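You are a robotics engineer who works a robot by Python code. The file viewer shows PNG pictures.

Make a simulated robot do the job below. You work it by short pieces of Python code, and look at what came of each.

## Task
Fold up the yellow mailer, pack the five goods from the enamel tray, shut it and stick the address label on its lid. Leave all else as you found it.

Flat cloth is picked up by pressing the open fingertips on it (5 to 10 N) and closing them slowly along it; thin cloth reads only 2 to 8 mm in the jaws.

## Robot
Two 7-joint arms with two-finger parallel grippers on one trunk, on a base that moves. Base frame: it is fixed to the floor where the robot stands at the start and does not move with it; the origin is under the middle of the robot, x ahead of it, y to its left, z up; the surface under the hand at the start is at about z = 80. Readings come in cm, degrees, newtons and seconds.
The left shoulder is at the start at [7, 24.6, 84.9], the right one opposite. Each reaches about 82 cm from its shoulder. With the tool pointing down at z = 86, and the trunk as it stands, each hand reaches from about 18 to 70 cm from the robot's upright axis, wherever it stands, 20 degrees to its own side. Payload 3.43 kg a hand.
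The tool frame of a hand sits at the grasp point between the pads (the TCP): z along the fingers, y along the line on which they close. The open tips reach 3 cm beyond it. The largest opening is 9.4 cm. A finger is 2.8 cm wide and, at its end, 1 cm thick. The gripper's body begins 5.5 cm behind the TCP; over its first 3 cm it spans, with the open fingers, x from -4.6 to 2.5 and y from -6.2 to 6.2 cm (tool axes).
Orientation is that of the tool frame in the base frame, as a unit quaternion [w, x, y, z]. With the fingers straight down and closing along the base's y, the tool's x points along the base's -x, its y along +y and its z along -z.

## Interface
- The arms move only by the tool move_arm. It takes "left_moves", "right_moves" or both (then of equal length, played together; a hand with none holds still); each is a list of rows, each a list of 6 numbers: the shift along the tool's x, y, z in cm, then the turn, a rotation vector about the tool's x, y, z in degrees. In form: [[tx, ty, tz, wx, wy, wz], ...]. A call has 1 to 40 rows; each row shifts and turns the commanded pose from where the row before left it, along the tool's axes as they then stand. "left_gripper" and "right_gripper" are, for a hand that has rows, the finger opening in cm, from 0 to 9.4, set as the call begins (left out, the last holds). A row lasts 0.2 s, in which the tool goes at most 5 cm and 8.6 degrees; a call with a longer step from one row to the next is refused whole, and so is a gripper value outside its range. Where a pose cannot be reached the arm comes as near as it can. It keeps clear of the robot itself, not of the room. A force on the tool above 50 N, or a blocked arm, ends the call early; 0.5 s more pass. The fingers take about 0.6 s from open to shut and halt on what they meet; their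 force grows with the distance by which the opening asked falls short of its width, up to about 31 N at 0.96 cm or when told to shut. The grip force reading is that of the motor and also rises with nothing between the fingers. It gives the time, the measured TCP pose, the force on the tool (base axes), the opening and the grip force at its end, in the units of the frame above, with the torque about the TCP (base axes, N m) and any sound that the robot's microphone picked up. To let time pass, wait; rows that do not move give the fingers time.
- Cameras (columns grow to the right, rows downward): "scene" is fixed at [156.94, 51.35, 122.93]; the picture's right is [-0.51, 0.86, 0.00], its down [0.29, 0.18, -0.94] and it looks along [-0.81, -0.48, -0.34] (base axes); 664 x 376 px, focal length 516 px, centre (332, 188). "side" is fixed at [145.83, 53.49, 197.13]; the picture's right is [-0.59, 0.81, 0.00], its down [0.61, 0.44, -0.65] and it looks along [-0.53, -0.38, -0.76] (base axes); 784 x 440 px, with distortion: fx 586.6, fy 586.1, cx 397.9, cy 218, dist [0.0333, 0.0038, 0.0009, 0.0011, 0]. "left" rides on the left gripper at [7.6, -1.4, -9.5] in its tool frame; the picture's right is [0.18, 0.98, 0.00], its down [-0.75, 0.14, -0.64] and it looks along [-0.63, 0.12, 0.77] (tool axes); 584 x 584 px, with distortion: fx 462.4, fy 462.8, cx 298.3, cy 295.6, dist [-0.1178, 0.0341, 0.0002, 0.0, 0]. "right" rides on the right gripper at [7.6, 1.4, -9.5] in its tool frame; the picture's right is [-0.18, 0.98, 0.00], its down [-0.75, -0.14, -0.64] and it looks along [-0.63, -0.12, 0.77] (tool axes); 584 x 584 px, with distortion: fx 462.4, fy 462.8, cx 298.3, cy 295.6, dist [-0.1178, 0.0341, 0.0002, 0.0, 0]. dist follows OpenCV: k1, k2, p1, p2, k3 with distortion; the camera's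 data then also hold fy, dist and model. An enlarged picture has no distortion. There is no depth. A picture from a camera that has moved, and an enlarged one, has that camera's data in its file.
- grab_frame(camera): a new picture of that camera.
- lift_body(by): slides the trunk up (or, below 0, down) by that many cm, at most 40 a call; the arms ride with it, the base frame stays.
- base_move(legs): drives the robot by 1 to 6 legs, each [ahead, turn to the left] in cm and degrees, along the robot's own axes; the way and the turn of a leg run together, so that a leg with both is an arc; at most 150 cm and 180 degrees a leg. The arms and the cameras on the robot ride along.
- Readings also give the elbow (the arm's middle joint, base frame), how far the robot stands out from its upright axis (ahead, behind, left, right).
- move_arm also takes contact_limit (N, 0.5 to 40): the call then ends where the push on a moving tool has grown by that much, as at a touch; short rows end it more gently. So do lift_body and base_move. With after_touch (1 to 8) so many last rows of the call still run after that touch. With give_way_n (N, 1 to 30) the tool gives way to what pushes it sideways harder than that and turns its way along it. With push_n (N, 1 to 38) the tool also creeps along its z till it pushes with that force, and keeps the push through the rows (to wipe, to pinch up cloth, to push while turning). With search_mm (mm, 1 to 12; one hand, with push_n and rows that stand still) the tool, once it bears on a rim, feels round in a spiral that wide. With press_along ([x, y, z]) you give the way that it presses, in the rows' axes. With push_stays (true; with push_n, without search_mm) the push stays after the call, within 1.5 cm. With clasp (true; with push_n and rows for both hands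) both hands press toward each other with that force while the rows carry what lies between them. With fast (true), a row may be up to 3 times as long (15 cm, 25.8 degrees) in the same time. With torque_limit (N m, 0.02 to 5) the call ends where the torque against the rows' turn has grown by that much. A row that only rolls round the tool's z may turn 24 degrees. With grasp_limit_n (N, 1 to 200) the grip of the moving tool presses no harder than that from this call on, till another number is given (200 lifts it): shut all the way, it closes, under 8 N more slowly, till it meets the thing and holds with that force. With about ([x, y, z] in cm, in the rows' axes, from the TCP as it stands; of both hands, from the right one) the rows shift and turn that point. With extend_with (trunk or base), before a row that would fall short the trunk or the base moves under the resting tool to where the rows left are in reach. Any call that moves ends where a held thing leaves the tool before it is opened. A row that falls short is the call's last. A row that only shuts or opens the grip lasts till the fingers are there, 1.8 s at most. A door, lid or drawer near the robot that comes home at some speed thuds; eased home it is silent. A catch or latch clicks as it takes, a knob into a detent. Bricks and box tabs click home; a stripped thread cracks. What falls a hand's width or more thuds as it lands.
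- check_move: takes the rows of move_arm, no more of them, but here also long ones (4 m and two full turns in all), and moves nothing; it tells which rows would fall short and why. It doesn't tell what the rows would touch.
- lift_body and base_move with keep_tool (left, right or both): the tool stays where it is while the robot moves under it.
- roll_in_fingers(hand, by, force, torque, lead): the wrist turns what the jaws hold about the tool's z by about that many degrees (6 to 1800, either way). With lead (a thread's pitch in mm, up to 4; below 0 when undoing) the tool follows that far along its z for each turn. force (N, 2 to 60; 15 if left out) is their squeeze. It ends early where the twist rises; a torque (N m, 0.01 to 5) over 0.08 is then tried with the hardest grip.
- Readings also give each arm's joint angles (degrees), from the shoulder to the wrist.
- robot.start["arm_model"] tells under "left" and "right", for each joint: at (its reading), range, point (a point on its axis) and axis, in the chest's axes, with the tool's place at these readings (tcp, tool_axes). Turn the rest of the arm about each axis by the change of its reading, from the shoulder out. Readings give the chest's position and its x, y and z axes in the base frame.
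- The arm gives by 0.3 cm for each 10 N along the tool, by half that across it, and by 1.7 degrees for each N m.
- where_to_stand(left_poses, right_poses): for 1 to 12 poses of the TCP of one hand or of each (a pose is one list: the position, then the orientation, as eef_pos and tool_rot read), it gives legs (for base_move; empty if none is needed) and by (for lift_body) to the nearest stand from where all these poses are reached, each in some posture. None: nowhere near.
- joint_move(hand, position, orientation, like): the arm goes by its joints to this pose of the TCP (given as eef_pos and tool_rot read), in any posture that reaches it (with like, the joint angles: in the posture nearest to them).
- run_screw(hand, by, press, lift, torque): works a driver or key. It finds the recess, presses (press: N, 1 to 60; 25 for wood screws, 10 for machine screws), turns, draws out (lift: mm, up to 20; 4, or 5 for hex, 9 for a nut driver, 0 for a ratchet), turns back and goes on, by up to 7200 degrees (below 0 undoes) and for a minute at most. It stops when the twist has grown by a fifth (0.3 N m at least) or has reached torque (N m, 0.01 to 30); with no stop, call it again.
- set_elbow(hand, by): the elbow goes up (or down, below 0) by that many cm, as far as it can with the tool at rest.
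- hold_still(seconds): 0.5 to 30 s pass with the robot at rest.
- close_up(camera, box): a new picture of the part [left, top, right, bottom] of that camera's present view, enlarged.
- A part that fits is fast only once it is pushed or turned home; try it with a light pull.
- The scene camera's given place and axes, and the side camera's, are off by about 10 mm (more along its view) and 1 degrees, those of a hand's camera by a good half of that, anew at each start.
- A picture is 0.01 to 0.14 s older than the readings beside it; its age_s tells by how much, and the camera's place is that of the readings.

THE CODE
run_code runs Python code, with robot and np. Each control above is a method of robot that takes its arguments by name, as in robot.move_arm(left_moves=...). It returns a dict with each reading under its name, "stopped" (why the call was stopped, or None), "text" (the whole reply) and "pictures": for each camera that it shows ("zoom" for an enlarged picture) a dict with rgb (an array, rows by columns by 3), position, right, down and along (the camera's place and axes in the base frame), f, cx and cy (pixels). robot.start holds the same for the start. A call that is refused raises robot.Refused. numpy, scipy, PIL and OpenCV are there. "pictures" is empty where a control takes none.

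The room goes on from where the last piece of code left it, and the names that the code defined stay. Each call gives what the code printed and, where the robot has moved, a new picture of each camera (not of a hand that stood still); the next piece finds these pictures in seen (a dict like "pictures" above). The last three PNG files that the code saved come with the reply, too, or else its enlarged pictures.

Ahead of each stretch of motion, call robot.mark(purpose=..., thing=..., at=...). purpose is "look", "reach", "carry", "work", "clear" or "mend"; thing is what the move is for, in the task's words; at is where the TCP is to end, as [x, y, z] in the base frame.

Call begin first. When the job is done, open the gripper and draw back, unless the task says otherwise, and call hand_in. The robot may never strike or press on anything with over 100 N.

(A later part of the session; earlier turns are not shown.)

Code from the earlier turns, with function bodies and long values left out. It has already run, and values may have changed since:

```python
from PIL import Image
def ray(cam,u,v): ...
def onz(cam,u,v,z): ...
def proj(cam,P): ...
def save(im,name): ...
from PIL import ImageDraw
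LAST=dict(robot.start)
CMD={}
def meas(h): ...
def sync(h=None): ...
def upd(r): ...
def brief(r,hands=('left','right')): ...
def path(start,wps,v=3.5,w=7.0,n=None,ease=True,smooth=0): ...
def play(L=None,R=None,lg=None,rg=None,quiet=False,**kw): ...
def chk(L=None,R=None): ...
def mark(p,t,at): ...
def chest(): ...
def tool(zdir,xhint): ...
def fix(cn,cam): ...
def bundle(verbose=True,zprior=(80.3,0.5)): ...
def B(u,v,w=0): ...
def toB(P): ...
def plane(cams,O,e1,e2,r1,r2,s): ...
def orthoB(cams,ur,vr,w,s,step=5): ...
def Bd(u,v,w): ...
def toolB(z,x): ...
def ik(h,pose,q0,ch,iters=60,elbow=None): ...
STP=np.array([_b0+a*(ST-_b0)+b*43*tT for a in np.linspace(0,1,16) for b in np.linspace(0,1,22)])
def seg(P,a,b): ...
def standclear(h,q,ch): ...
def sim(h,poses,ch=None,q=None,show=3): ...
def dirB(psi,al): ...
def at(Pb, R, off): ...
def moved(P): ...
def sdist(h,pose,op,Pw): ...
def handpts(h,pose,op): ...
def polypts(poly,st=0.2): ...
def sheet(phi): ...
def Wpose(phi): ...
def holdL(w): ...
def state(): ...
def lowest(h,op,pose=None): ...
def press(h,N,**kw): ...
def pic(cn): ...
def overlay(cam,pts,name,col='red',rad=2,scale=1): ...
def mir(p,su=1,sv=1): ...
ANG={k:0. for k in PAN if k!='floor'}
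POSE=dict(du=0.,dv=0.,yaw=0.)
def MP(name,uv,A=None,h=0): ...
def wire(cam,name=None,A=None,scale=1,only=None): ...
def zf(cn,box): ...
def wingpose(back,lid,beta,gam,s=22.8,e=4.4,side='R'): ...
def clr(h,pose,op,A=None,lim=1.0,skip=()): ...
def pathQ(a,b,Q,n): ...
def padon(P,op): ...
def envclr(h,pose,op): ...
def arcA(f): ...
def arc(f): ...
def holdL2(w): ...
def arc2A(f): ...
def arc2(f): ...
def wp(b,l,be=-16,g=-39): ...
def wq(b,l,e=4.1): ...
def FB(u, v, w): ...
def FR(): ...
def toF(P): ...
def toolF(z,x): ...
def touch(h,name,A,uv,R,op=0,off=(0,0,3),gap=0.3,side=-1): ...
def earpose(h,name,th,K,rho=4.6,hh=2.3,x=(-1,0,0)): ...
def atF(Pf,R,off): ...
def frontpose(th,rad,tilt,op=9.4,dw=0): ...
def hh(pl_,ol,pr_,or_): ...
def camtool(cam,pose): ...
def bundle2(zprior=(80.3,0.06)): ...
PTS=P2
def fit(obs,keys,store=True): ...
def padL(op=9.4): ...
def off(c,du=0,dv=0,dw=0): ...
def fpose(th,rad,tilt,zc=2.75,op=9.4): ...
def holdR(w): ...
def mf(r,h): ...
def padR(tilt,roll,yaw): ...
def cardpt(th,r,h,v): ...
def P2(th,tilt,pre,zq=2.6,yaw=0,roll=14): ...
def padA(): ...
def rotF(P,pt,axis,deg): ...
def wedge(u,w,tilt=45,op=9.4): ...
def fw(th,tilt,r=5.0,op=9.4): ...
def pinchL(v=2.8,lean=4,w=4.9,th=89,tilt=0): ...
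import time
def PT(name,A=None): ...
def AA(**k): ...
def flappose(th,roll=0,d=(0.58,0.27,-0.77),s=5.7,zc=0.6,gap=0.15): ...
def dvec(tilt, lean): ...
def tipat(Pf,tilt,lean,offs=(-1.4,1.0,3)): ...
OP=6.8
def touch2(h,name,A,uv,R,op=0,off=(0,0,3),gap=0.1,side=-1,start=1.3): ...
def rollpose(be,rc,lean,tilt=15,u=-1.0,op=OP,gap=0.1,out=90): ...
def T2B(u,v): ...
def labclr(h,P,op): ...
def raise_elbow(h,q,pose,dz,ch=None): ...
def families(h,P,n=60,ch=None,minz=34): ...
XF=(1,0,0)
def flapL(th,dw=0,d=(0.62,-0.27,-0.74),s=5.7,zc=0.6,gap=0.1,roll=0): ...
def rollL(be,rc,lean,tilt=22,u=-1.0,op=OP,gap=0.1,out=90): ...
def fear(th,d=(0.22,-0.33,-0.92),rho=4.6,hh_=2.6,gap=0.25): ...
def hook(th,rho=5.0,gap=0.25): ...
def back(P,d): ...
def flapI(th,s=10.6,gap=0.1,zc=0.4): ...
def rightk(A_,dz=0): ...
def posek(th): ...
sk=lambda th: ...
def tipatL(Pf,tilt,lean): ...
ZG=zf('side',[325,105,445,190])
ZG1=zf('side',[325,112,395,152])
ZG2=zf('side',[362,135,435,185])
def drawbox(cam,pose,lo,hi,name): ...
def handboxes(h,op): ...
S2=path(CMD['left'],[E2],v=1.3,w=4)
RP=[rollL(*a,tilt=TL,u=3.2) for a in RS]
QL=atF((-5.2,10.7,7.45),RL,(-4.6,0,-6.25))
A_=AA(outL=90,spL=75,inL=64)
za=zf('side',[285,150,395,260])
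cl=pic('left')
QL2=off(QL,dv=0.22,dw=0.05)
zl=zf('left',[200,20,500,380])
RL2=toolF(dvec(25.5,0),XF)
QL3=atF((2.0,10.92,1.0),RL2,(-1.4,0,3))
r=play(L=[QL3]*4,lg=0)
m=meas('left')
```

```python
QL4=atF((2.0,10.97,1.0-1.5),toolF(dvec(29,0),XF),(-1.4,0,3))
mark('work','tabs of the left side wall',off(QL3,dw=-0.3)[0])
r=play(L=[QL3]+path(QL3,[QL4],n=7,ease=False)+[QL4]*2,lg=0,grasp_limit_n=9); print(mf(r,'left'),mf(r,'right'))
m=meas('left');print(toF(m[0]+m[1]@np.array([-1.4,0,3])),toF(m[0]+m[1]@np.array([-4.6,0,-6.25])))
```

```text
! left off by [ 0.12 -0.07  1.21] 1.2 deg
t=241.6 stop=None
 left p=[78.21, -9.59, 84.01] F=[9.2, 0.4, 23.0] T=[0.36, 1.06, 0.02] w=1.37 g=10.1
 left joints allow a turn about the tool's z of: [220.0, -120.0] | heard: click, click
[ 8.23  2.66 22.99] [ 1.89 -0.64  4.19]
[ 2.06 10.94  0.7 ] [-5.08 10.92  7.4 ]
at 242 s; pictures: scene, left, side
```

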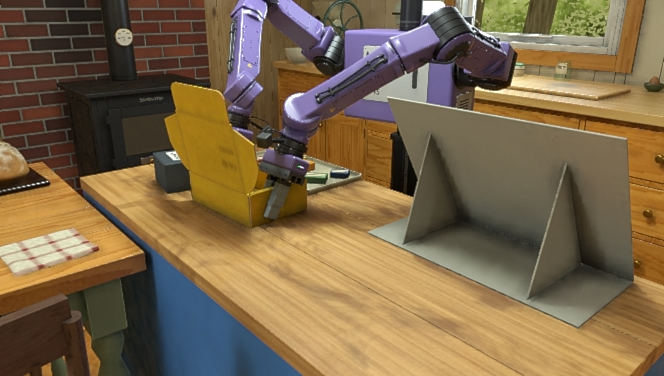

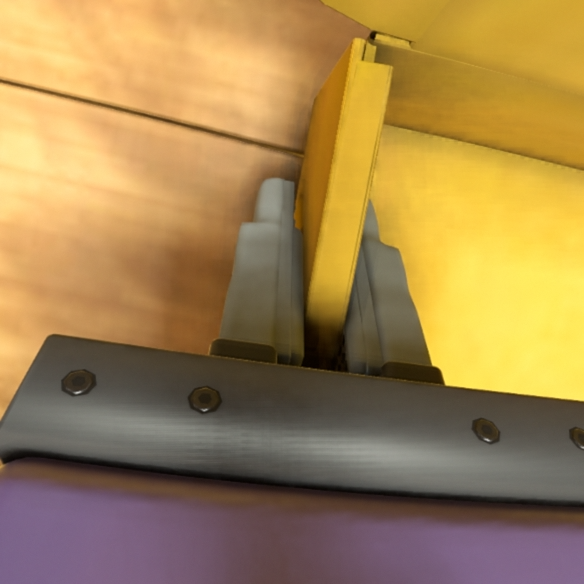

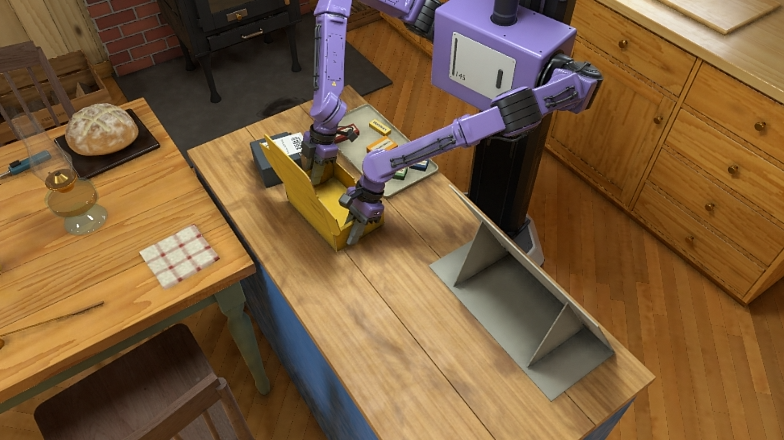

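```python
save(ZG['rgb'],'a.png'); save(ZG1['rgb'],'b.png'); save(ZG2['rgb'],'c.png'); print(PTS)
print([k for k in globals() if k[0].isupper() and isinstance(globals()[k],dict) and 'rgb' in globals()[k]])
```

```text
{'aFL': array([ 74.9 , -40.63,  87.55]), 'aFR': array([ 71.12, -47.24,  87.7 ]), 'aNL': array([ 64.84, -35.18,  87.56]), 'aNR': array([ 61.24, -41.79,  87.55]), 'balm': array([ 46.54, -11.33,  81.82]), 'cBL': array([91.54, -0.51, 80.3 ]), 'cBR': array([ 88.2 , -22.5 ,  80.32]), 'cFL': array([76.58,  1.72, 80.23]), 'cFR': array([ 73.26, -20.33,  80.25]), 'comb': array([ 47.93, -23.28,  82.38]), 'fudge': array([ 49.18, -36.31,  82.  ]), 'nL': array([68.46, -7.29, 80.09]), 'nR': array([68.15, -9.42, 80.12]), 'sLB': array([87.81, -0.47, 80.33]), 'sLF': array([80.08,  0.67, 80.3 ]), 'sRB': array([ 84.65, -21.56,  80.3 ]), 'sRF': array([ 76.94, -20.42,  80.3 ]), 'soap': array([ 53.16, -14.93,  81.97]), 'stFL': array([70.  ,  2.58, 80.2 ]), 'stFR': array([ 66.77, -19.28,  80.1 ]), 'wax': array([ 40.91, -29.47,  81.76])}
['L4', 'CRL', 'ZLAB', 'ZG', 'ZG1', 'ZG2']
at 242 s; pictures: a.png, b.png, c.png
```

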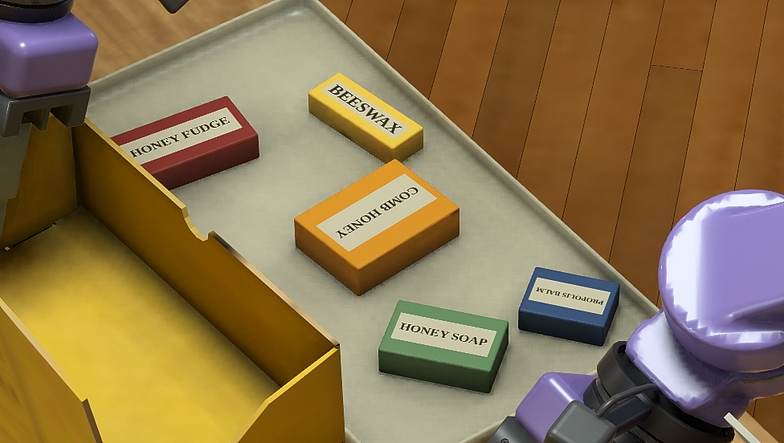

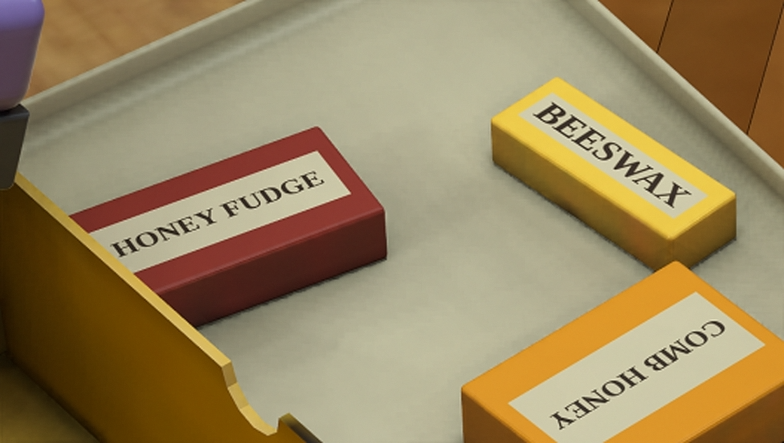

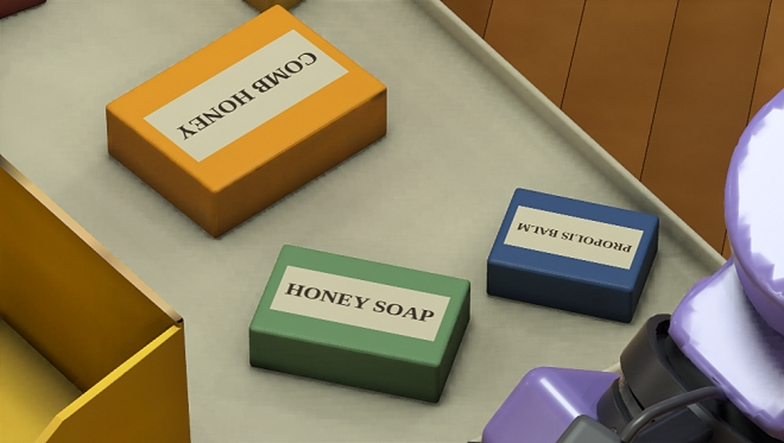

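```python
GO={}
def good(nm,cam,pxs,z,bot=None):
    P=np.array([onz(cam,*p,z) for p in pxs])
    e=[P[(i+1)%len(P)]-P[i] for i in range(len(P))]
    print(nm,'sides',[round(float(np.linalg.norm(x)),2) for x in e],'dirs',[round(float(np.degrees(np.arctan2(x[1],x[0]))),1) for x in e],'c',P.mean(0))
    if bot:
        i,px=bot;o,d=ray(cam,*px);t=((P[i]-o)[:2]@d[:2])/(d[:2]@d[:2]);print('   bottom z',(o+t*d)[2].round(2))
    return P
Pc=good('comb',ZG2,[(106,106),(278,3),(389,86),(215,193)],82.38,(3,(216,238)))
Ps=good('soap',ZG2,[(249,327),(284,243),(471,279),(440,367)],81.97,(3,(437,404)))
Pb=good('balm',ZG2,[(486,260),(516,187),(660,215),(633,290)],81.82,(3,(629,323)))
Pw=good('wax',ZG1,[(490,118),(557,76),(737,196),(670,241)],81.76,(2,(736,239)))
Pf=good('fudge',ZG1,[(70,215),(318,126),(385,209),(160,294)],82.0,(2,(387,259)))
print('fudge label centre',PTS['fudge'])
```

```text
comb sides [7.38, 5.43, 7.43, 5.42] dirs [167.9, 78.2, -12.1, -102.4] c [ 48.   -23.23  82.38]
   bottom z 80.4
soap sides [3.87, 6.11, 3.98, 6.19] dirs [-159.7, 110.5, 21.4, -70.6] c [ 53.18 -14.92  81.97]
   bottom z 80.33
balm sides [3.46, 4.74, 3.5, 4.79] dirs [-160.9, 110.0, 20.0, -70.5] c [ 46.74 -11.28  81.82]
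   bottom z 80.35
wax sides [2.47, 6.96, 2.51, 7.0] dirs [170.3, 81.0, -8.7, -99.4] c [ 41.01 -29.35  81.76]
   bottom z 80.25
fudge sides [7.34, 3.88, 6.66, 4.06] dirs [155.0, 66.0, -24.1, -104.3] c [ 48.82 -36.06  82.  ]
   bottom z 80.24
fudge label centre [ 49.18 -36.31  82.  ]
at 242 s; pictures: none, as the robot has not moved
```

```python
import itertools
from scipy.optimize import minimize
GO={'comb':dict(c=(48.0,-23.25),L=7.4,W=5.4,H=2.1,a=-12.1),'fudge':dict(c=(49.18,-36.31),L=8.1,W=3.9,H=1.75,a=-24.5),'soap':dict(c=(53.18,-14.92),L=6.15,W=3.95,H=1.7,a=110),'balm':dict(c=(46.68,-11.3),L=4.75,W=3.5,H=1.5,a=110),'wax':dict(c=(40.98,-29.4),L=7.0,W=2.5,H=1.5,a=81)}
print('fudge half length',np.linalg.norm((Pf[1]+Pf[2])[:2]/2-np.array(GO['fudge']['c'])))
def gapr(c1,h1,c2,h2): return np.max(np.abs(c1-c2)-h1-h2,axis=-1)
def margins(X,order,psi):
    # X (...,5,3): u,v,grip offset ; psi 0: long axis along u (closing along v)
    M=[]
    for k,n in enumerate(order):
        g=GO[n];c=X[...,k,:2];o=X[...,k,2];ax=psi[k];cl=1-ax
        h=np.array([g['L'],g['W']])/2 if ax==0 else np.array([g['W'],g['L']])/2
        M+= [c[...,0]-h[0]+5.9,7.15-c[...,0]-h[0],9.75-np.abs(c[...,1])-h[1]]
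        hc=c.copy();hc[...,ax]+=o
        M+=[(0.25*g['L']-np.abs(o))*3+0.3]
        M+=[(7.15,10.47)[cl]-np.abs(hc[...,cl])-g['W']/2-2.4,(7.15,10.47)[ax]-np.abs(hc[...,ax])-1.4]
        M+=[(8.0-5.2-hc[...,0]) if cl==0 else (9.6-4.65-hc[...,0])]
        for j in range(k):
            gj=GO[order[j]];hj=np.array([gj['L'],gj['W']])/2 if psi[j]==0 else np.array([gj['W'],gj['L']])/2
            M.append(gapr(c,h,X[...,j,:2],hj))
            hf=h.copy();hf[cl]+=1.45;hf[ax]=1.4
            M.append(gapr(hc,hf,X[...,j,:2],hj))
    return np.min(M,axis=0)
def solve(order,psi,N=300,it=250,seed=0):
    rg=np.random.default_rng(seed);X=rg.uniform([-4,-8,-0.5],[4,8,0.5],(N,5,3));f=margins(X,order,psi)
    for t in range(it):
        s=3*(0.02)**(t/it);Y=X+rg.normal(0,s,X.shape)*(rg.random((N,5,1))<0.45)*[1,1,0.3];g=margins(Y,order,psi);ok=g>=f-0.15*s*rg.random(N)*0.3
        X[ok]=Y[ok];f[ok]=g[ok]
        if t%40==39:
            i=np.argsort(-f);X[i[N//2:]]=X[i[:N//2]];f[i[N//2:]]=f[i[:N//2]]
    i=f.argmax();return f[i],X[i]
t0=time.time();res=[]
for order in [('comb','fudge','wax','soap','balm'),('wax','soap','balm','comb','fudge'),('soap','balm','wax','fudge','comb'),('fudge','comb','soap','balm','wax')]:
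    for ps in itertools.product((0,1),repeat=3):
        pd=dict(comb=0,fudge=0,wax=ps[0],soap=ps[1],balm=ps[2]);psi=[pd[n] for n in order]
        f,X=solve(order,psi,N=200,it=280);res.append((f,order,psi,X))
res.sort(key=lambda a:-a[0])
for f,o,p,X in res[:6]:print(round(f,2),o,p,np.round(X,1).tolist())
print(time.time()-t0)
```

```text
fudge half length 3.9323230701535135
0.28 ('wax', 'soap', 'balm', 'comb', 'fudge') [1, 0, 0, 0, 0] [[-3.0, -3.3, -0.2], [3.7, -5.8, -0.5], [4.5, 6.0, -0.0], [-1.9, 4.9, -1.2], [2.8, -0.0, 0.8]]
0.24 ('soap', 'balm', 'wax', 'fudge', 'comb') [0, 0, 1, 0, 0] [[3.8, 1.7, 0.4], [-3.2, 0.5, -0.6], [-3.0, -5.5, 0.0], [0.6, 5.9, -1.7], [2.4, -4.7, -1.2]]
0.19 ('fudge', 'comb', 'soap', 'balm', 'wax') [0, 0, 1, 0, 0] [[-0.4, 1.2, -1.2], [-1.9, -5.2, -1.1], [-2.6, 6.4, 0.0], [4.4, -5.1, 0.0], [3.2, 6.3, -0.6]]
0.19 ('soap', 'balm', 'wax', 'fudge', 'comb') [1, 0, 1, 0, 0] [[-1.4, 6.4, 1.3], [-3.1, -6.1, 0.8], [-3.3, -0.7, -0.6], [2.5, 1.2, 0.2], [3.2, -5.2, 0.9]]
0.19 ('comb', 'fudge', 'wax', 'soap', 'balm') [0, 0, 1, 1, 0] [[3.2, -5.0, 0.2], [-1.3, -0.1, -1.0], [2.5, 5.5, -0.4], [-2.3, 5.8, 1.5], [-3.3, -5.6, 1.1]]
0.17 ('soap', 'balm', 'wax', 'fudge', 'comb') [1, 1, 1, 0, 0] [[-2.6, 6.1, -0.1], [-2.8, 0.3, -1.1], [-2.7, -5.8, -0.2], [2.9, -4.9, 0.8], [3.3, 4.7, -1.7]]
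8.644498586654663
at 242 s; pictures: none, as the robot has not moved
```

```python
def solve(order,psi,N=200,it=280,seed=0):
    n=len(order);rg=np.random.default_rng(seed);X=rg.uniform([-4,-8,-0.5],[4,8,0.5],(N,n,3));F=lambda X:margins(X,order,psi)-0.03*np.abs(X[...,2]).sum(-1);f=F(X)
    for t in range(it):
        s=3*(0.015)**(t/it);Y=X+rg.normal(0,s,X.shape)*(rg.random((N,n,1))<0.5)*[1,1,0.3];g=F(Y);ok=g>=f-0.045*s*rg.random(N)
        X[ok]=Y[ok];f[ok]=g[ok]
        if t%40==39:
            i=np.argsort(-f);X[i[N//2:]]=X[i[:N//2]];f[i[N//2:]]=f[i[:N//2]]
    i=f.argmax();return margins(X[i],order,psi),X[i]
res=[]
for order in itertools.permutations(('comb','fudge','wax','soap')):
    for ps in itertools.product((0,1),repeat=2):
        pd=dict(comb=0,fudge=0,wax=ps[0],soap=ps[1]);psi=[pd[n] for n in order]
        f,X=solve(order,psi,N=120,it=240);res.append((f,order,psi,X))
res.sort(key=lambda a:-a[0])
for f,o,p,X in res[:10]:print(round(f,2),o,p,np.round(X,1).tolist())
```

```text
0.6 ('soap', 'wax', 'fudge', 'comb') [0, 1, 0, 0] [[-2.2, 0.9, 0.5], [-2.8, -5.4, -0.9], [2.5, 5.5, 0.4], [2.8, -4.6, 0.5]]
0.48 ('comb', 'wax', 'fudge', 'soap') [0, 1, 0, 1] [[3.0, 0.5, -0.2], [-3.0, -5.7, -0.7], [-1.0, 5.6, -1.8], [2.2, -6.0, 0.5]]
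0.45 ('soap', 'wax', 'comb', 'fudge') [0, 1, 0, 0] [[-2.4, 0.5, 1.1], [-2.9, -5.6, -0.9], [2.5, -4.6, 1.6], [2.6, 5.3, -0.1]]
0.45 ('fudge', 'wax', 'soap', 'comb') [0, 1, 1, 0] [[-1.4, 0.6, -1.3], [-3.0, -5.3, -0.2], [-2.3, 6.2, 1.0], [2.9, -4.9, 1.6]]
0.44 ('comb', 'wax', 'soap', 'fudge') [0, 1, 1, 0] [[2.7, -0.4, 0.6], [-3.1, 4.0, 0.2], [2.3, 5.8, -0.4], [-1.4, -5.5, -1.9]]
0.43 ('fudge', 'comb', 'wax', 'soap') [0, 0, 1, 1] [[2.7, 0.3, -1.1], [-1.6, -4.8, -1.7], [-3.1, 4.5, -0.1], [2.3, 6.0, 0.7]]
0.4 ('wax', 'comb', 'fudge', 'soap') [1, 0, 0, 1] [[-3.1, 3.6, 0.7], [-1.7, -4.9, 1.6], [2.6, 0.8, 1.5], [2.0, 6.3, 1.5]]
0.4 ('soap', 'fudge', 'wax', 'comb') [0, 0, 1, 0] [[-2.4, 0.9, -0.0], [2.7, 5.3, -0.1], [-3.1, -5.6, 0.2], [3.0, -4.9, -0.5]]
0.37 ('soap', 'comb', 'fudge', 'wax') [1, 0, 0, 1] [[2.4, -6.1, 1.3], [3.1, 5.0, 0.5], [-1.5, -0.1, -1.3], [-2.8, -5.9, -1.4]]
0.35 ('comb', 'fudge', 'soap', 'wax') [0, 0, 0, 1] [[-1.6, 5.0, -0.7], [2.5, -5.8, -0.2], [3.7, -0.0, 0.3], [-3.1, -2.0, 0.1]]
at 242 s; pictures: none, as the robot has not moved
```

```python
rim=[onz(ZG,*p,81.2) for p in[(325,12),(500,168),(640,296)]];print('near rim',rim)
e=(rim[2]-rim[0])[:2];e/=np.linalg.norm(e);nn=np.array([e[1],-e[0]])
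for n in GO:print(n,'to near rim',round(float((np.array(GO[n]['c'])-rim[0][:2])@nn),1))
ZT=80.28
def gR(head,tilt):
    a=np.radians(head);x=np.array([np.cos(a),np.sin(a),0]);t=np.radians(tilt)
    return tool(-x*np.sin(t)+np.array([0,0,-np.cos(t)]),x)
HB=-8.47+POSE['yaw']
# name: pick heading, tilt, grip offset along +tool x, place (u,v,bottom w), place heading
PLAN={'soap':(110,8,-0.3,(-2.0,0.85,0.3),HB+180),'wax':(81,0,0.0,(-2.75,-5.4,0.3),HB+90),'fudge':(155.5,10,-0.8,(2.5,5.5,0.3),HB+180),'comb':(167.9,10,-0.6,(2.8,-4.65,0.3),HB+180),'balm':(110,10,0,(2.8,-4.65,2.42),HB+180)}
def grasp(c,zb,head,tilt,o,low=0.35):
    R=gR(head,tilt);a=np.radians(head);tip=np.array([c[0]+o*np.cos(a),c[1]+o*np.sin(a),zb+low+1.2*np.sin(np.radians(tilt))])
    return (tip-R[:,2]*3+R[:,2]*0,R)
def pickpose(n): h,t,o,_,_=PLAN[n];return grasp(GO[n]['c'],ZT,h,t,o)
def placepose(n,dz=0.1): h,t,o,p,hp=PLAN[n];P=FB(*p);return grasp(P[:2],P[2]+dz,hp,t,o)
def upz(P,z): return (np.array([P[0][0],P[0][1],z]),P[1])
ANG.update(outL=90,spL=88,inL=92,efL=90,ebL=90)
for n in PLAN: print(n,toF(placepose(n)[0]),clr('right',placepose(n),GO[n]['W']+1.0,lim=1.6,skip=('floor',)))
ch0=chest()
for dz in(10,16):
    ch=(ch0[0]+[0,0,dz],ch0[1]);print('== trunk',dz)
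    q=LAST['right_joint angles'];P=(CMD['right'][0]+[0,0,dz],CMD['right'][1])
    for n in PLAN:
        for Q in(upz(pickpose(n),92),pickpose(n),upz(pickpose(n),92),upz(placepose(n),92),placepose(n),upz(placepose(n),92)):
            q=sim('right',path(P,[Q]),ch=ch,q=q,show=99 if Q[0][2]<90 else 0);P=Q
```

```text
near rim [array([ 34.87, -37.01,  81.2 ]), array([ 40.  , -20.65,  81.2 ]), array([43.95, -8.54, 81.2 ])]
comb to near rim 8.3
fudge to near rim 13.4
soap to near rim 10.7
balm to near rim 3.4
wax to near rim 3.5
soap [-2.12  0.85  3.89] {}
wax [-2.75 -5.4   3.75] {'front': ('fm2', 0.8)}
fudge [2.78 5.5  3.91] {'ebL': ('fp2', 1.05), 'outL': ('fp2', 1.3), 'spL': ('fp2', 0.65), 'inL': ('fp2', 0.65)}
comb [ 2.88 -4.65  3.91] {'ebR': ('fm2', 1.15), 'outR': ('fm2', 1.4), 'spR': ('fm2', 0.75), 'inR': ('fm2', 0.75)}
balm [ 2.28 -4.65  6.03] {}
== trunk 10
3 [124.  -7.  30. 112. 105.  36. -40.] err 0.00 stand 21.4 elb [-35. -21.  52.] wr [-29.  -6.  23.] d 39.9
3 [ 106.    5.   36.   75.  106.   51. -132.] err 0.00 stand 24.6 elb [-31. -27.  44.] wr [-12.  -9.  23.] d 53.2
3 [132.  17.   7. 142.  56.  22.  20.] err 0.00 stand 38.8 elb [-36. -34.  55.] wr [-38. -25.  23.] d 26.5
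3 [109.  10.  29.  77. 120.  52. -58.] err 0.00 stand 28.3 elb [-31. -30.  45.] wr [-10. -15.  23.] d 52.6
3 [134.  31.   3. 131.  57.  29. -76.] err 0.00 stand 44.1 elb [-38. -41.  53.] wr [-32. -29.  23.] d 31.6
3 [  97.   -5.   36.   51.  112.   58. -144.] err 0.00 stand 21.6 elb [-31. -22.  39.] wr [-7. -5. 23.] d 59.0
3 [129.   5.  19. 133.  54.  27. -54.] err 0.00 stand 32.4 elb [-35. -28.  54.] wr [-35. -17.  23.] d 30.5
3 [ 105.    8.   29.   69.  114.   48. -143.] err 0.00 stand 31.0 elb [-31. -29.  43.] wr [ -8. -15.  23.] d 54.9
3 [132. -22.  35. 119. 112.  30. -25.] err 0.02 stand 21.5 elb [-39. -14.  54.] wr [-37.  -3.  23.] d 37.0
1 [ 108.   11.   33.   73.  109.   50. -141.] err 0.00 stand 30.7 elb [-31. -30.  45.] wr [ -9. -15.  25.] d 53.8
== trunk 16
3 [114. -11.  26. 106.  99.  33. -32.] err 0.00 stand 21.4 elb [-33. -19.  53.] wr [-29.  -6.  23.] d 42.6
3 [  97.    3.   34.   67.  104.   47. -131.] err 0.00 stand 24.6 elb [-30. -26.  45.] wr [-12.  -9.  23.] d 55.3
3 [116.  24.  11. 133.  42.  31.  23.] err 0.00 stand 38.8 elb [-33. -37.  53.] wr [-38. -25.  23.] d 30.4
3 [ 99.   9.  30.  70. 118.  49. -57.] err 0.00 stand 28.3 elb [-30. -29.  46.] wr [-10. -15.  23.] d 54.6
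3 [119.  31.   7. 123.  43.  30. -64.] err 0.00 stand 44.1 elb [-35. -41.  54.] wr [-32. -29.  23.] d 35.0
3 [  86.   -8.   34.   39.  113.   57. -147.] err 0.00 stand 21.6 elb [-31. -20.  40.] wr [-7. -5. 23.] d 60.8
3 [116.   4.  18. 126.  40.  31. -45.] err 0.00 stand 32.4 elb [-32. -27.  54.] wr [-35. -17.  23.] d 33.9
3 [  96.    6.   29.   61.  115.   44. -143.] err 0.00 stand 31.0 elb [-30. -27.  45.] wr [ -8. -15.  23.] d 56.9
3 [117. -22.  31. 112.  93.  33. -13.] err 0.02 stand 21.4 elb [-35. -14.  54.] wr [-37.  -3.  23.] d 39.9
1 [  99.   10.   34.   66.  106.   47. -139.] err 0.00 stand 30.7 elb [-30. -29.  46.] wr [ -9. -15.  25.] d 55.6
at 242 s; pictures: none, as the robot has not moved
```

```python
ml=meas('left');mr=meas('right')
LU=off((ml[0],QL3[1]),dw=0.4);RU=off((CMD['right'][0],CMD['right'][1]),dw=0.4)
mark('clear','yellow mailer',LU[0]+[0,0,12])
r=play(L=path(CMD['left'],[LU],n=3,ease=False),R=[RU]*3,lg=3.0,rg=3.0,grasp_limit_n=200)
zl=zf('left',[200,20,500,380]); save(zl['rgb'],'l.png')
print(mf(r,'left'),mf(r,'right'))
if max(np.linalg.norm(mf(r,'left')),np.linalg.norm(mf(r,'right')))<3:
    r=upd(robot.lift_body(by=12)); brief(r); sync(); state()
za=zf('side',[265,125,405,265]); wire(za,'a.png',only=['floor','back','front','outL','inL','outR','lid','wingL','wingR'])
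```

```text
t=242.8 stop=None
 left p=[78.35, -9.67, 84.4] F=[-0.2, 0.3, 0.5] T=[0.02, -0.02, 0.04] w=2.99 g=0.0
 right p=[69.37, -30.0, 85.55] F=[-0.2, 0.2, -0.6] T=[-0.01, 0.02, -0.01] w=3.03 g=0.1
 left joints allow a turn about the tool's z of: [210.0, -120.0] | right joints allow a turn about the tool's z of: [330.0, -50.0]
[-0.27  0.24  0.5 ] [-0.24  0.14 -0.6 ]
t=244.8 stop=None
 left p=[78.39, -9.62, 96.09] F=[0.6, 0.0, -0.2] T=[0.02, 0.02, -0.02] w=2.99 g=0.1
 right p=[69.51, -29.94, 97.52] F=[-0.1, 0.0, -0.2] T=[0.02, -0.01, 0.0] w=3.03 g=0.0
left [111.   2.  46.  73.  90.  50.  44.] tcp [-3.93  0.38 16.09] elb [-34.  22.  48.] wr [-12.   1.  33.] stand 12.1 chest z 119.84
right [ 134.   20.   23.  103.   98.   40. -122.] tcp [ -9.71 -21.03  17.52] elb [-37. -35.  57.] wr [-16. -20.  35.] stand 33.1 chest z 119.84
at 245 s; pictures: scene, right, left, side, l.png, a.png
```

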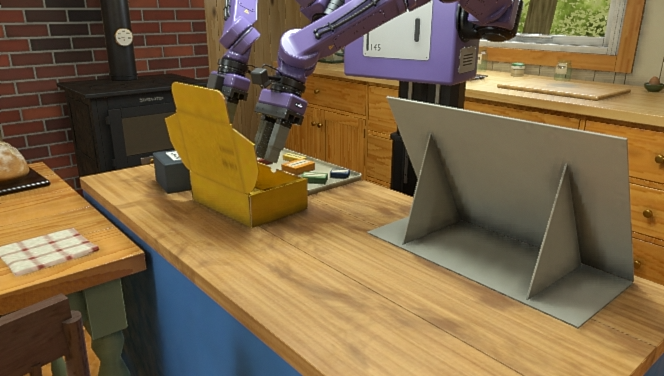

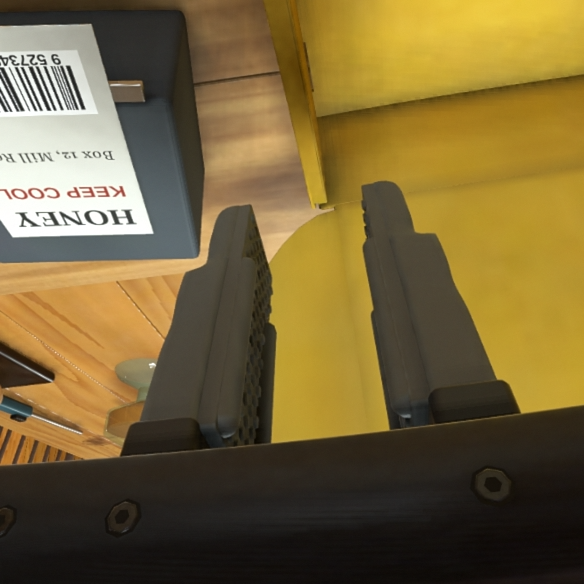

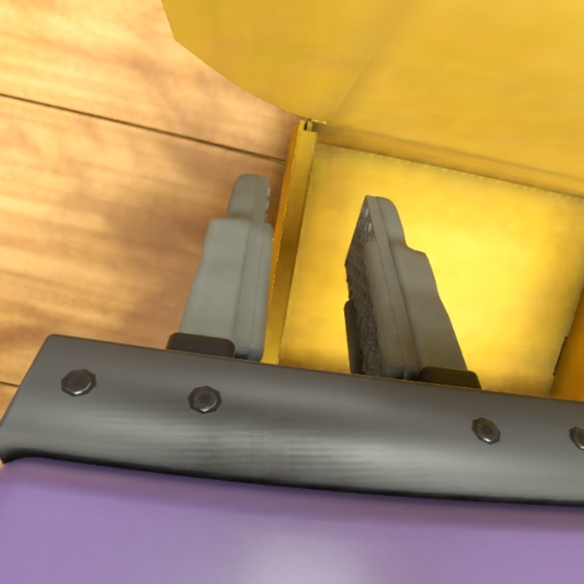

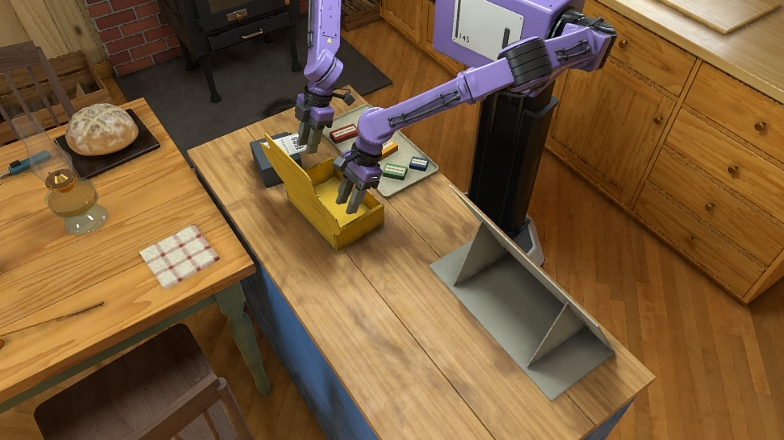

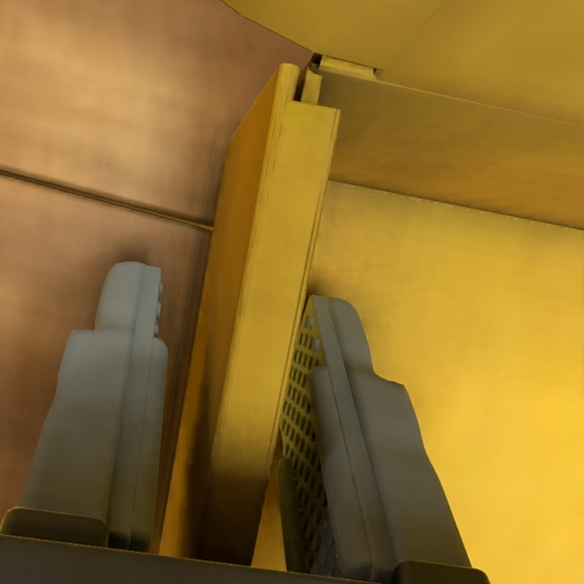

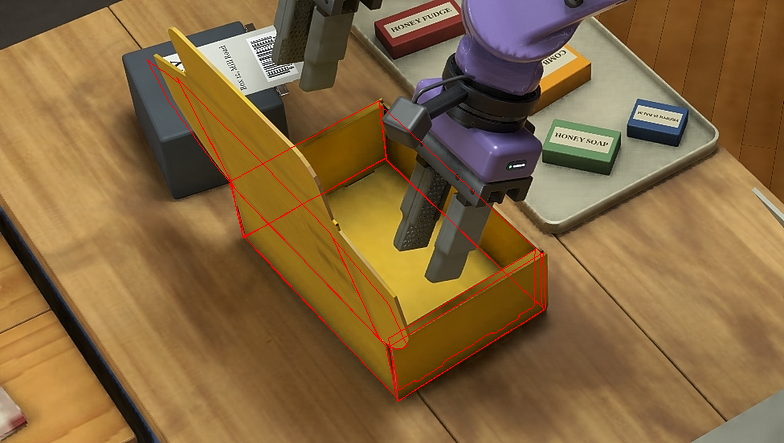

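```python
ANG.update(lid=-6)
def wingP(h,lid,th,d=(0.56,0.46,-0.69),s=8.0,x=4.7,gap=0.1,xh=None):
    sg=1 if h=='left' else -1;nm='wingL' if h=='left' else 'wingR'
    R=toolF((d[0],-sg*d[1],d[2]),xh if xh is not None else (XF if h=='left' else (-1,0,0)))
    return touch2(h,nm,AA(lid=lid,**{nm:th}),(14.3+s,sg*(10.2+x)),R,0,off=(0,0,3),gap=gap,start=5)
W=wingP('left',-6,0,gap=0.5);print(toF(W[0]),clr('left',W,0,lim=2.5))
PARK=off(W,dv=3.5,du=-3.5,dw=2.0);print(toF(PARK[0]),clr('left',PARK,0,lim=4))
Ll=path(CMD['left'],[off(CMD['left'],dv=5,dw=2.5,du=-0.3),PARK],v=2.5,w=5,smooth=2)
for P in Ll:print(toF(P[0]),clr('left',P,1.5,lim=2.5),round(min(sdist('left',P,0,STP).values()),1))
q=sim('left',Ll,show=2);sim('left',path(PARK,[W]),q=q,show=9)
PS=pickpose('soap');AS=upz(PS,90.5)
Rr=path(CMD['right'],[upz(path(CMD['right'],[AS],n=3,ease=False)[1],95.5),AS],v=3.5,w=7,smooth=2)
sim('right',Rr,show=3);print(len(Ll),len(Rr),chk(Ll,Rr))
```

```text
[12.99 16.28 16.2 ] {'wingL': ('fp2', 0.48)}
[ 9.49 19.78 18.2 ] {'wingL': ('fp0', 1.24)}
[ 2.   12.35 16.79] {} 12.9
[ 1.98 13.95 17.57] {} 11.4
[ 2.24 15.42 18.2 ] {} 10.3
[ 2.92 16.39 18.47] {} 9.4
[ 3.88 16.99 18.48] {} 8.5
[ 4.9  17.5  18.43] {'wingL': ('fp0', 1.6)} 7.7
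[ 5.92 18.   18.38] {'wingL': ('fp0', 0.59)} 6.9
[ 6.94 18.51 18.33] {'wingL': ('fp0', -0.08)} 6.4
[ 7.93 19.   18.28] {'wingL': ('fp0', -0.0)} 6.1
[ 8.79 19.43 18.23] {'wingL': ('fp0', 0.1)} 5.8
[ 9.49 19.78 18.2 ] {'wingL': ('fp0', 0.69)} 5.9
1 [114.   7.  46.  76.  91.  49.  42.] err 0.00 stand 11.2 elb [-34.  24.  50.] wr [-12.   4.  35.] d 52.8
3 [113.  13.  47.  77.  92.  46.  39.] err 0.00 stand 9.2 elb [-35.  27.  49.] wr [-11.   8.  35.] d 52.6
5 [108.  18.  52.  73.  97.  41.  35.] err 0.00 stand 6.7 elb [-35.  30.  47.] wr [-9. 11. 35.] d 53.6
7 [102.  22.  59.  68. 103.  37.  27.] err 0.00 stand 4.6 elb [-34.  31.  44.] wr [-7. 15. 33.] d 55.0
9 [ 94.  24.  67.  63. 110.  35.  17.] err 0.00 stand 2.8 elb [-35.  32.  41.] wr [-6. 17. 32.] d 56.4
10 [ 92.  24.  70.  60. 113.  36.  13.] err 0.00 stand 2.3 elb [-35.  32.  40.] wr [-5. 18. 31.] d 57.1
1 [ 85.  10.  75.  39. 116.  40.   3.] err 0.01 stand 1.0 elb [-33.  26.  37.] wr [-2. 14. 29.] d 60.8
2 [ 137.   14.   25.  110.  100.   43. -100.] err 0.00 stand 29.4 elb [-37. -32.  59.] wr [-20. -16.  35.] d 40.8
5 [138.   7.  29. 115. 104.  46. -76.] err 0.00 stand 25.9 elb [-37. -29.  59.] wr [-24. -11.  34.] d 38.6
8 [133.   0.  33. 117. 108.  44. -51.] err 0.00 stand 23.0 elb [-36. -25.  58.] wr [-28.  -7.  30.] d 38.0
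9 [132.  -2.  34. 117. 108.  42. -45.] err 0.00 stand 22.2 elb [-36. -23.  57.] wr [-29.  -6.  29.] d 37.9
11 10 every row is in reach
at 245 s; pictures: scene, side
```

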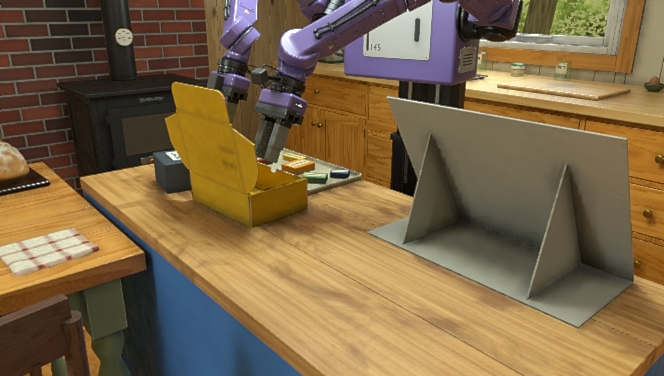

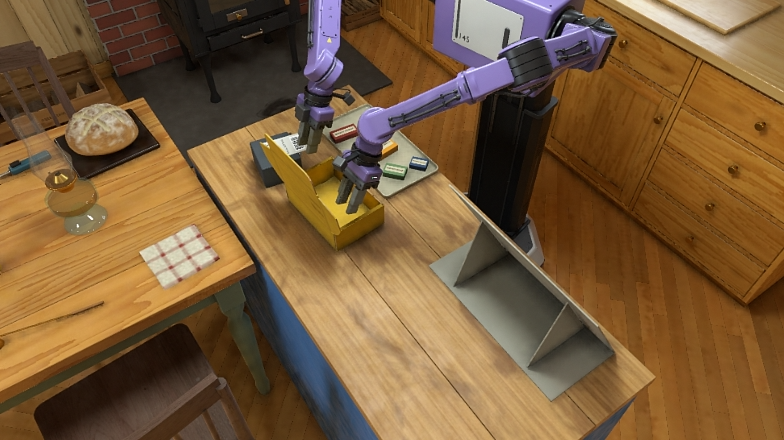

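```python
PARK=(FB(2.5,20.0,19.5),toolF((0.52,-0.33,-0.79),XF))
Ll=path(CMD['left'],[off(CMD['left'],dv=4.5,dw=2.2,du=0),PARK],n=10,smooth=2)
print([clr('left',P,1.5,lim=2.5) for P in Ll]);sim('left',Ll,show=5)
mark('reach','honey soap',PS[0])
r=play(L=Ll,R=Rr,lg=0,rg=6.0); sync(); state()
def drawgoods(cam,name,scale=1,G=None):
    im=Image.fromarray(cam['rgb']).resize((cam['rgb'].shape[1]*scale,cam['rgb'].shape[0]*scale),Image.BICUBIC);d=ImageDraw.Draw(im)
    for n,g in (G or GO).items():
        a=np.radians(g['a']);e1=np.array([np.cos(a),np.sin(a),0]);e2=np.array([-np.sin(a),np.cos(a),0]);c=np.array([*g['c'],g.get('zb',ZT)+g['H']])
        C=np.array([c+e1*g['L']/2*i+e2*g['W']/2*j for i,j in[(1,1),(1,-1),(-1,-1),(-1,1),(1,1)]])
        dn=np.vstack([np.linspace(p,q,6) for p,q in zip(C[:-1],C[1:])]);D=dn-cam['position']
        if ((D@cam['along'])>0.6*np.linalg.norm(D,axis=1)).all(): d.line([tuple(p) for p in proj(cam,dn)*scale],fill=(255,0,0))
    im.save(name)
cr=pic('right');drawgoods(cr,'r.png',2)
za=zf('side',[265,125,405,265]); wire(za,'a.png',scale=2,only=['floor','back','front','outL','inL','outR','lid','wingL','wingR'])
```

```text
[{}, {}, {}, {}, {}, {}, {}, {}, {}, {}]
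4 [114.  15.  47.  80.  92.  44.  41.] err 0.00 stand 8.7 elb [-35.  28.  50.] wr [-12.   9.  35.] d 51.7
9 [109.  30.  54.  84.  98.  33.  36.] err 0.00 stand 4.0 elb [-37.  35.  47.] wr [-12.  17.  34.] d 50.4
t=247.8 stop=None
 left p=[81.02, -0.91, 99.71] F=[0.1, 0.3, -0.7] T=[-0.05, -0.01, 0.02] w=0.0 g=24.7
 right p=[53.07, -14.69, 90.79] F=[-0.6, -0.4, 0.5] T=[0.01, 0.01, 0.0] w=5.98 g=0.0
 left joints allow a turn about the tool's z of: [200.0, -170.0] | right joints allow a turn about the tool's z of: [110.0, -130.0]
left [109.  30.  54.  84.  97.  34.  37.] tcp [-2.61  9.38 19.71] elb [-37.  35.  47.] wr [-12.  17.  35.] stand 4.1 chest z 119.85
right [132.  -1.  34. 117. 107.  43. -46.] tcp [-28.22  -8.37  10.79] elb [-36. -24.  57.] wr [-29.  -6.  29.] stand 22.3 chest z 119.85
at 248 s; pictures: scene, right, left, side, r.png, a.png
```

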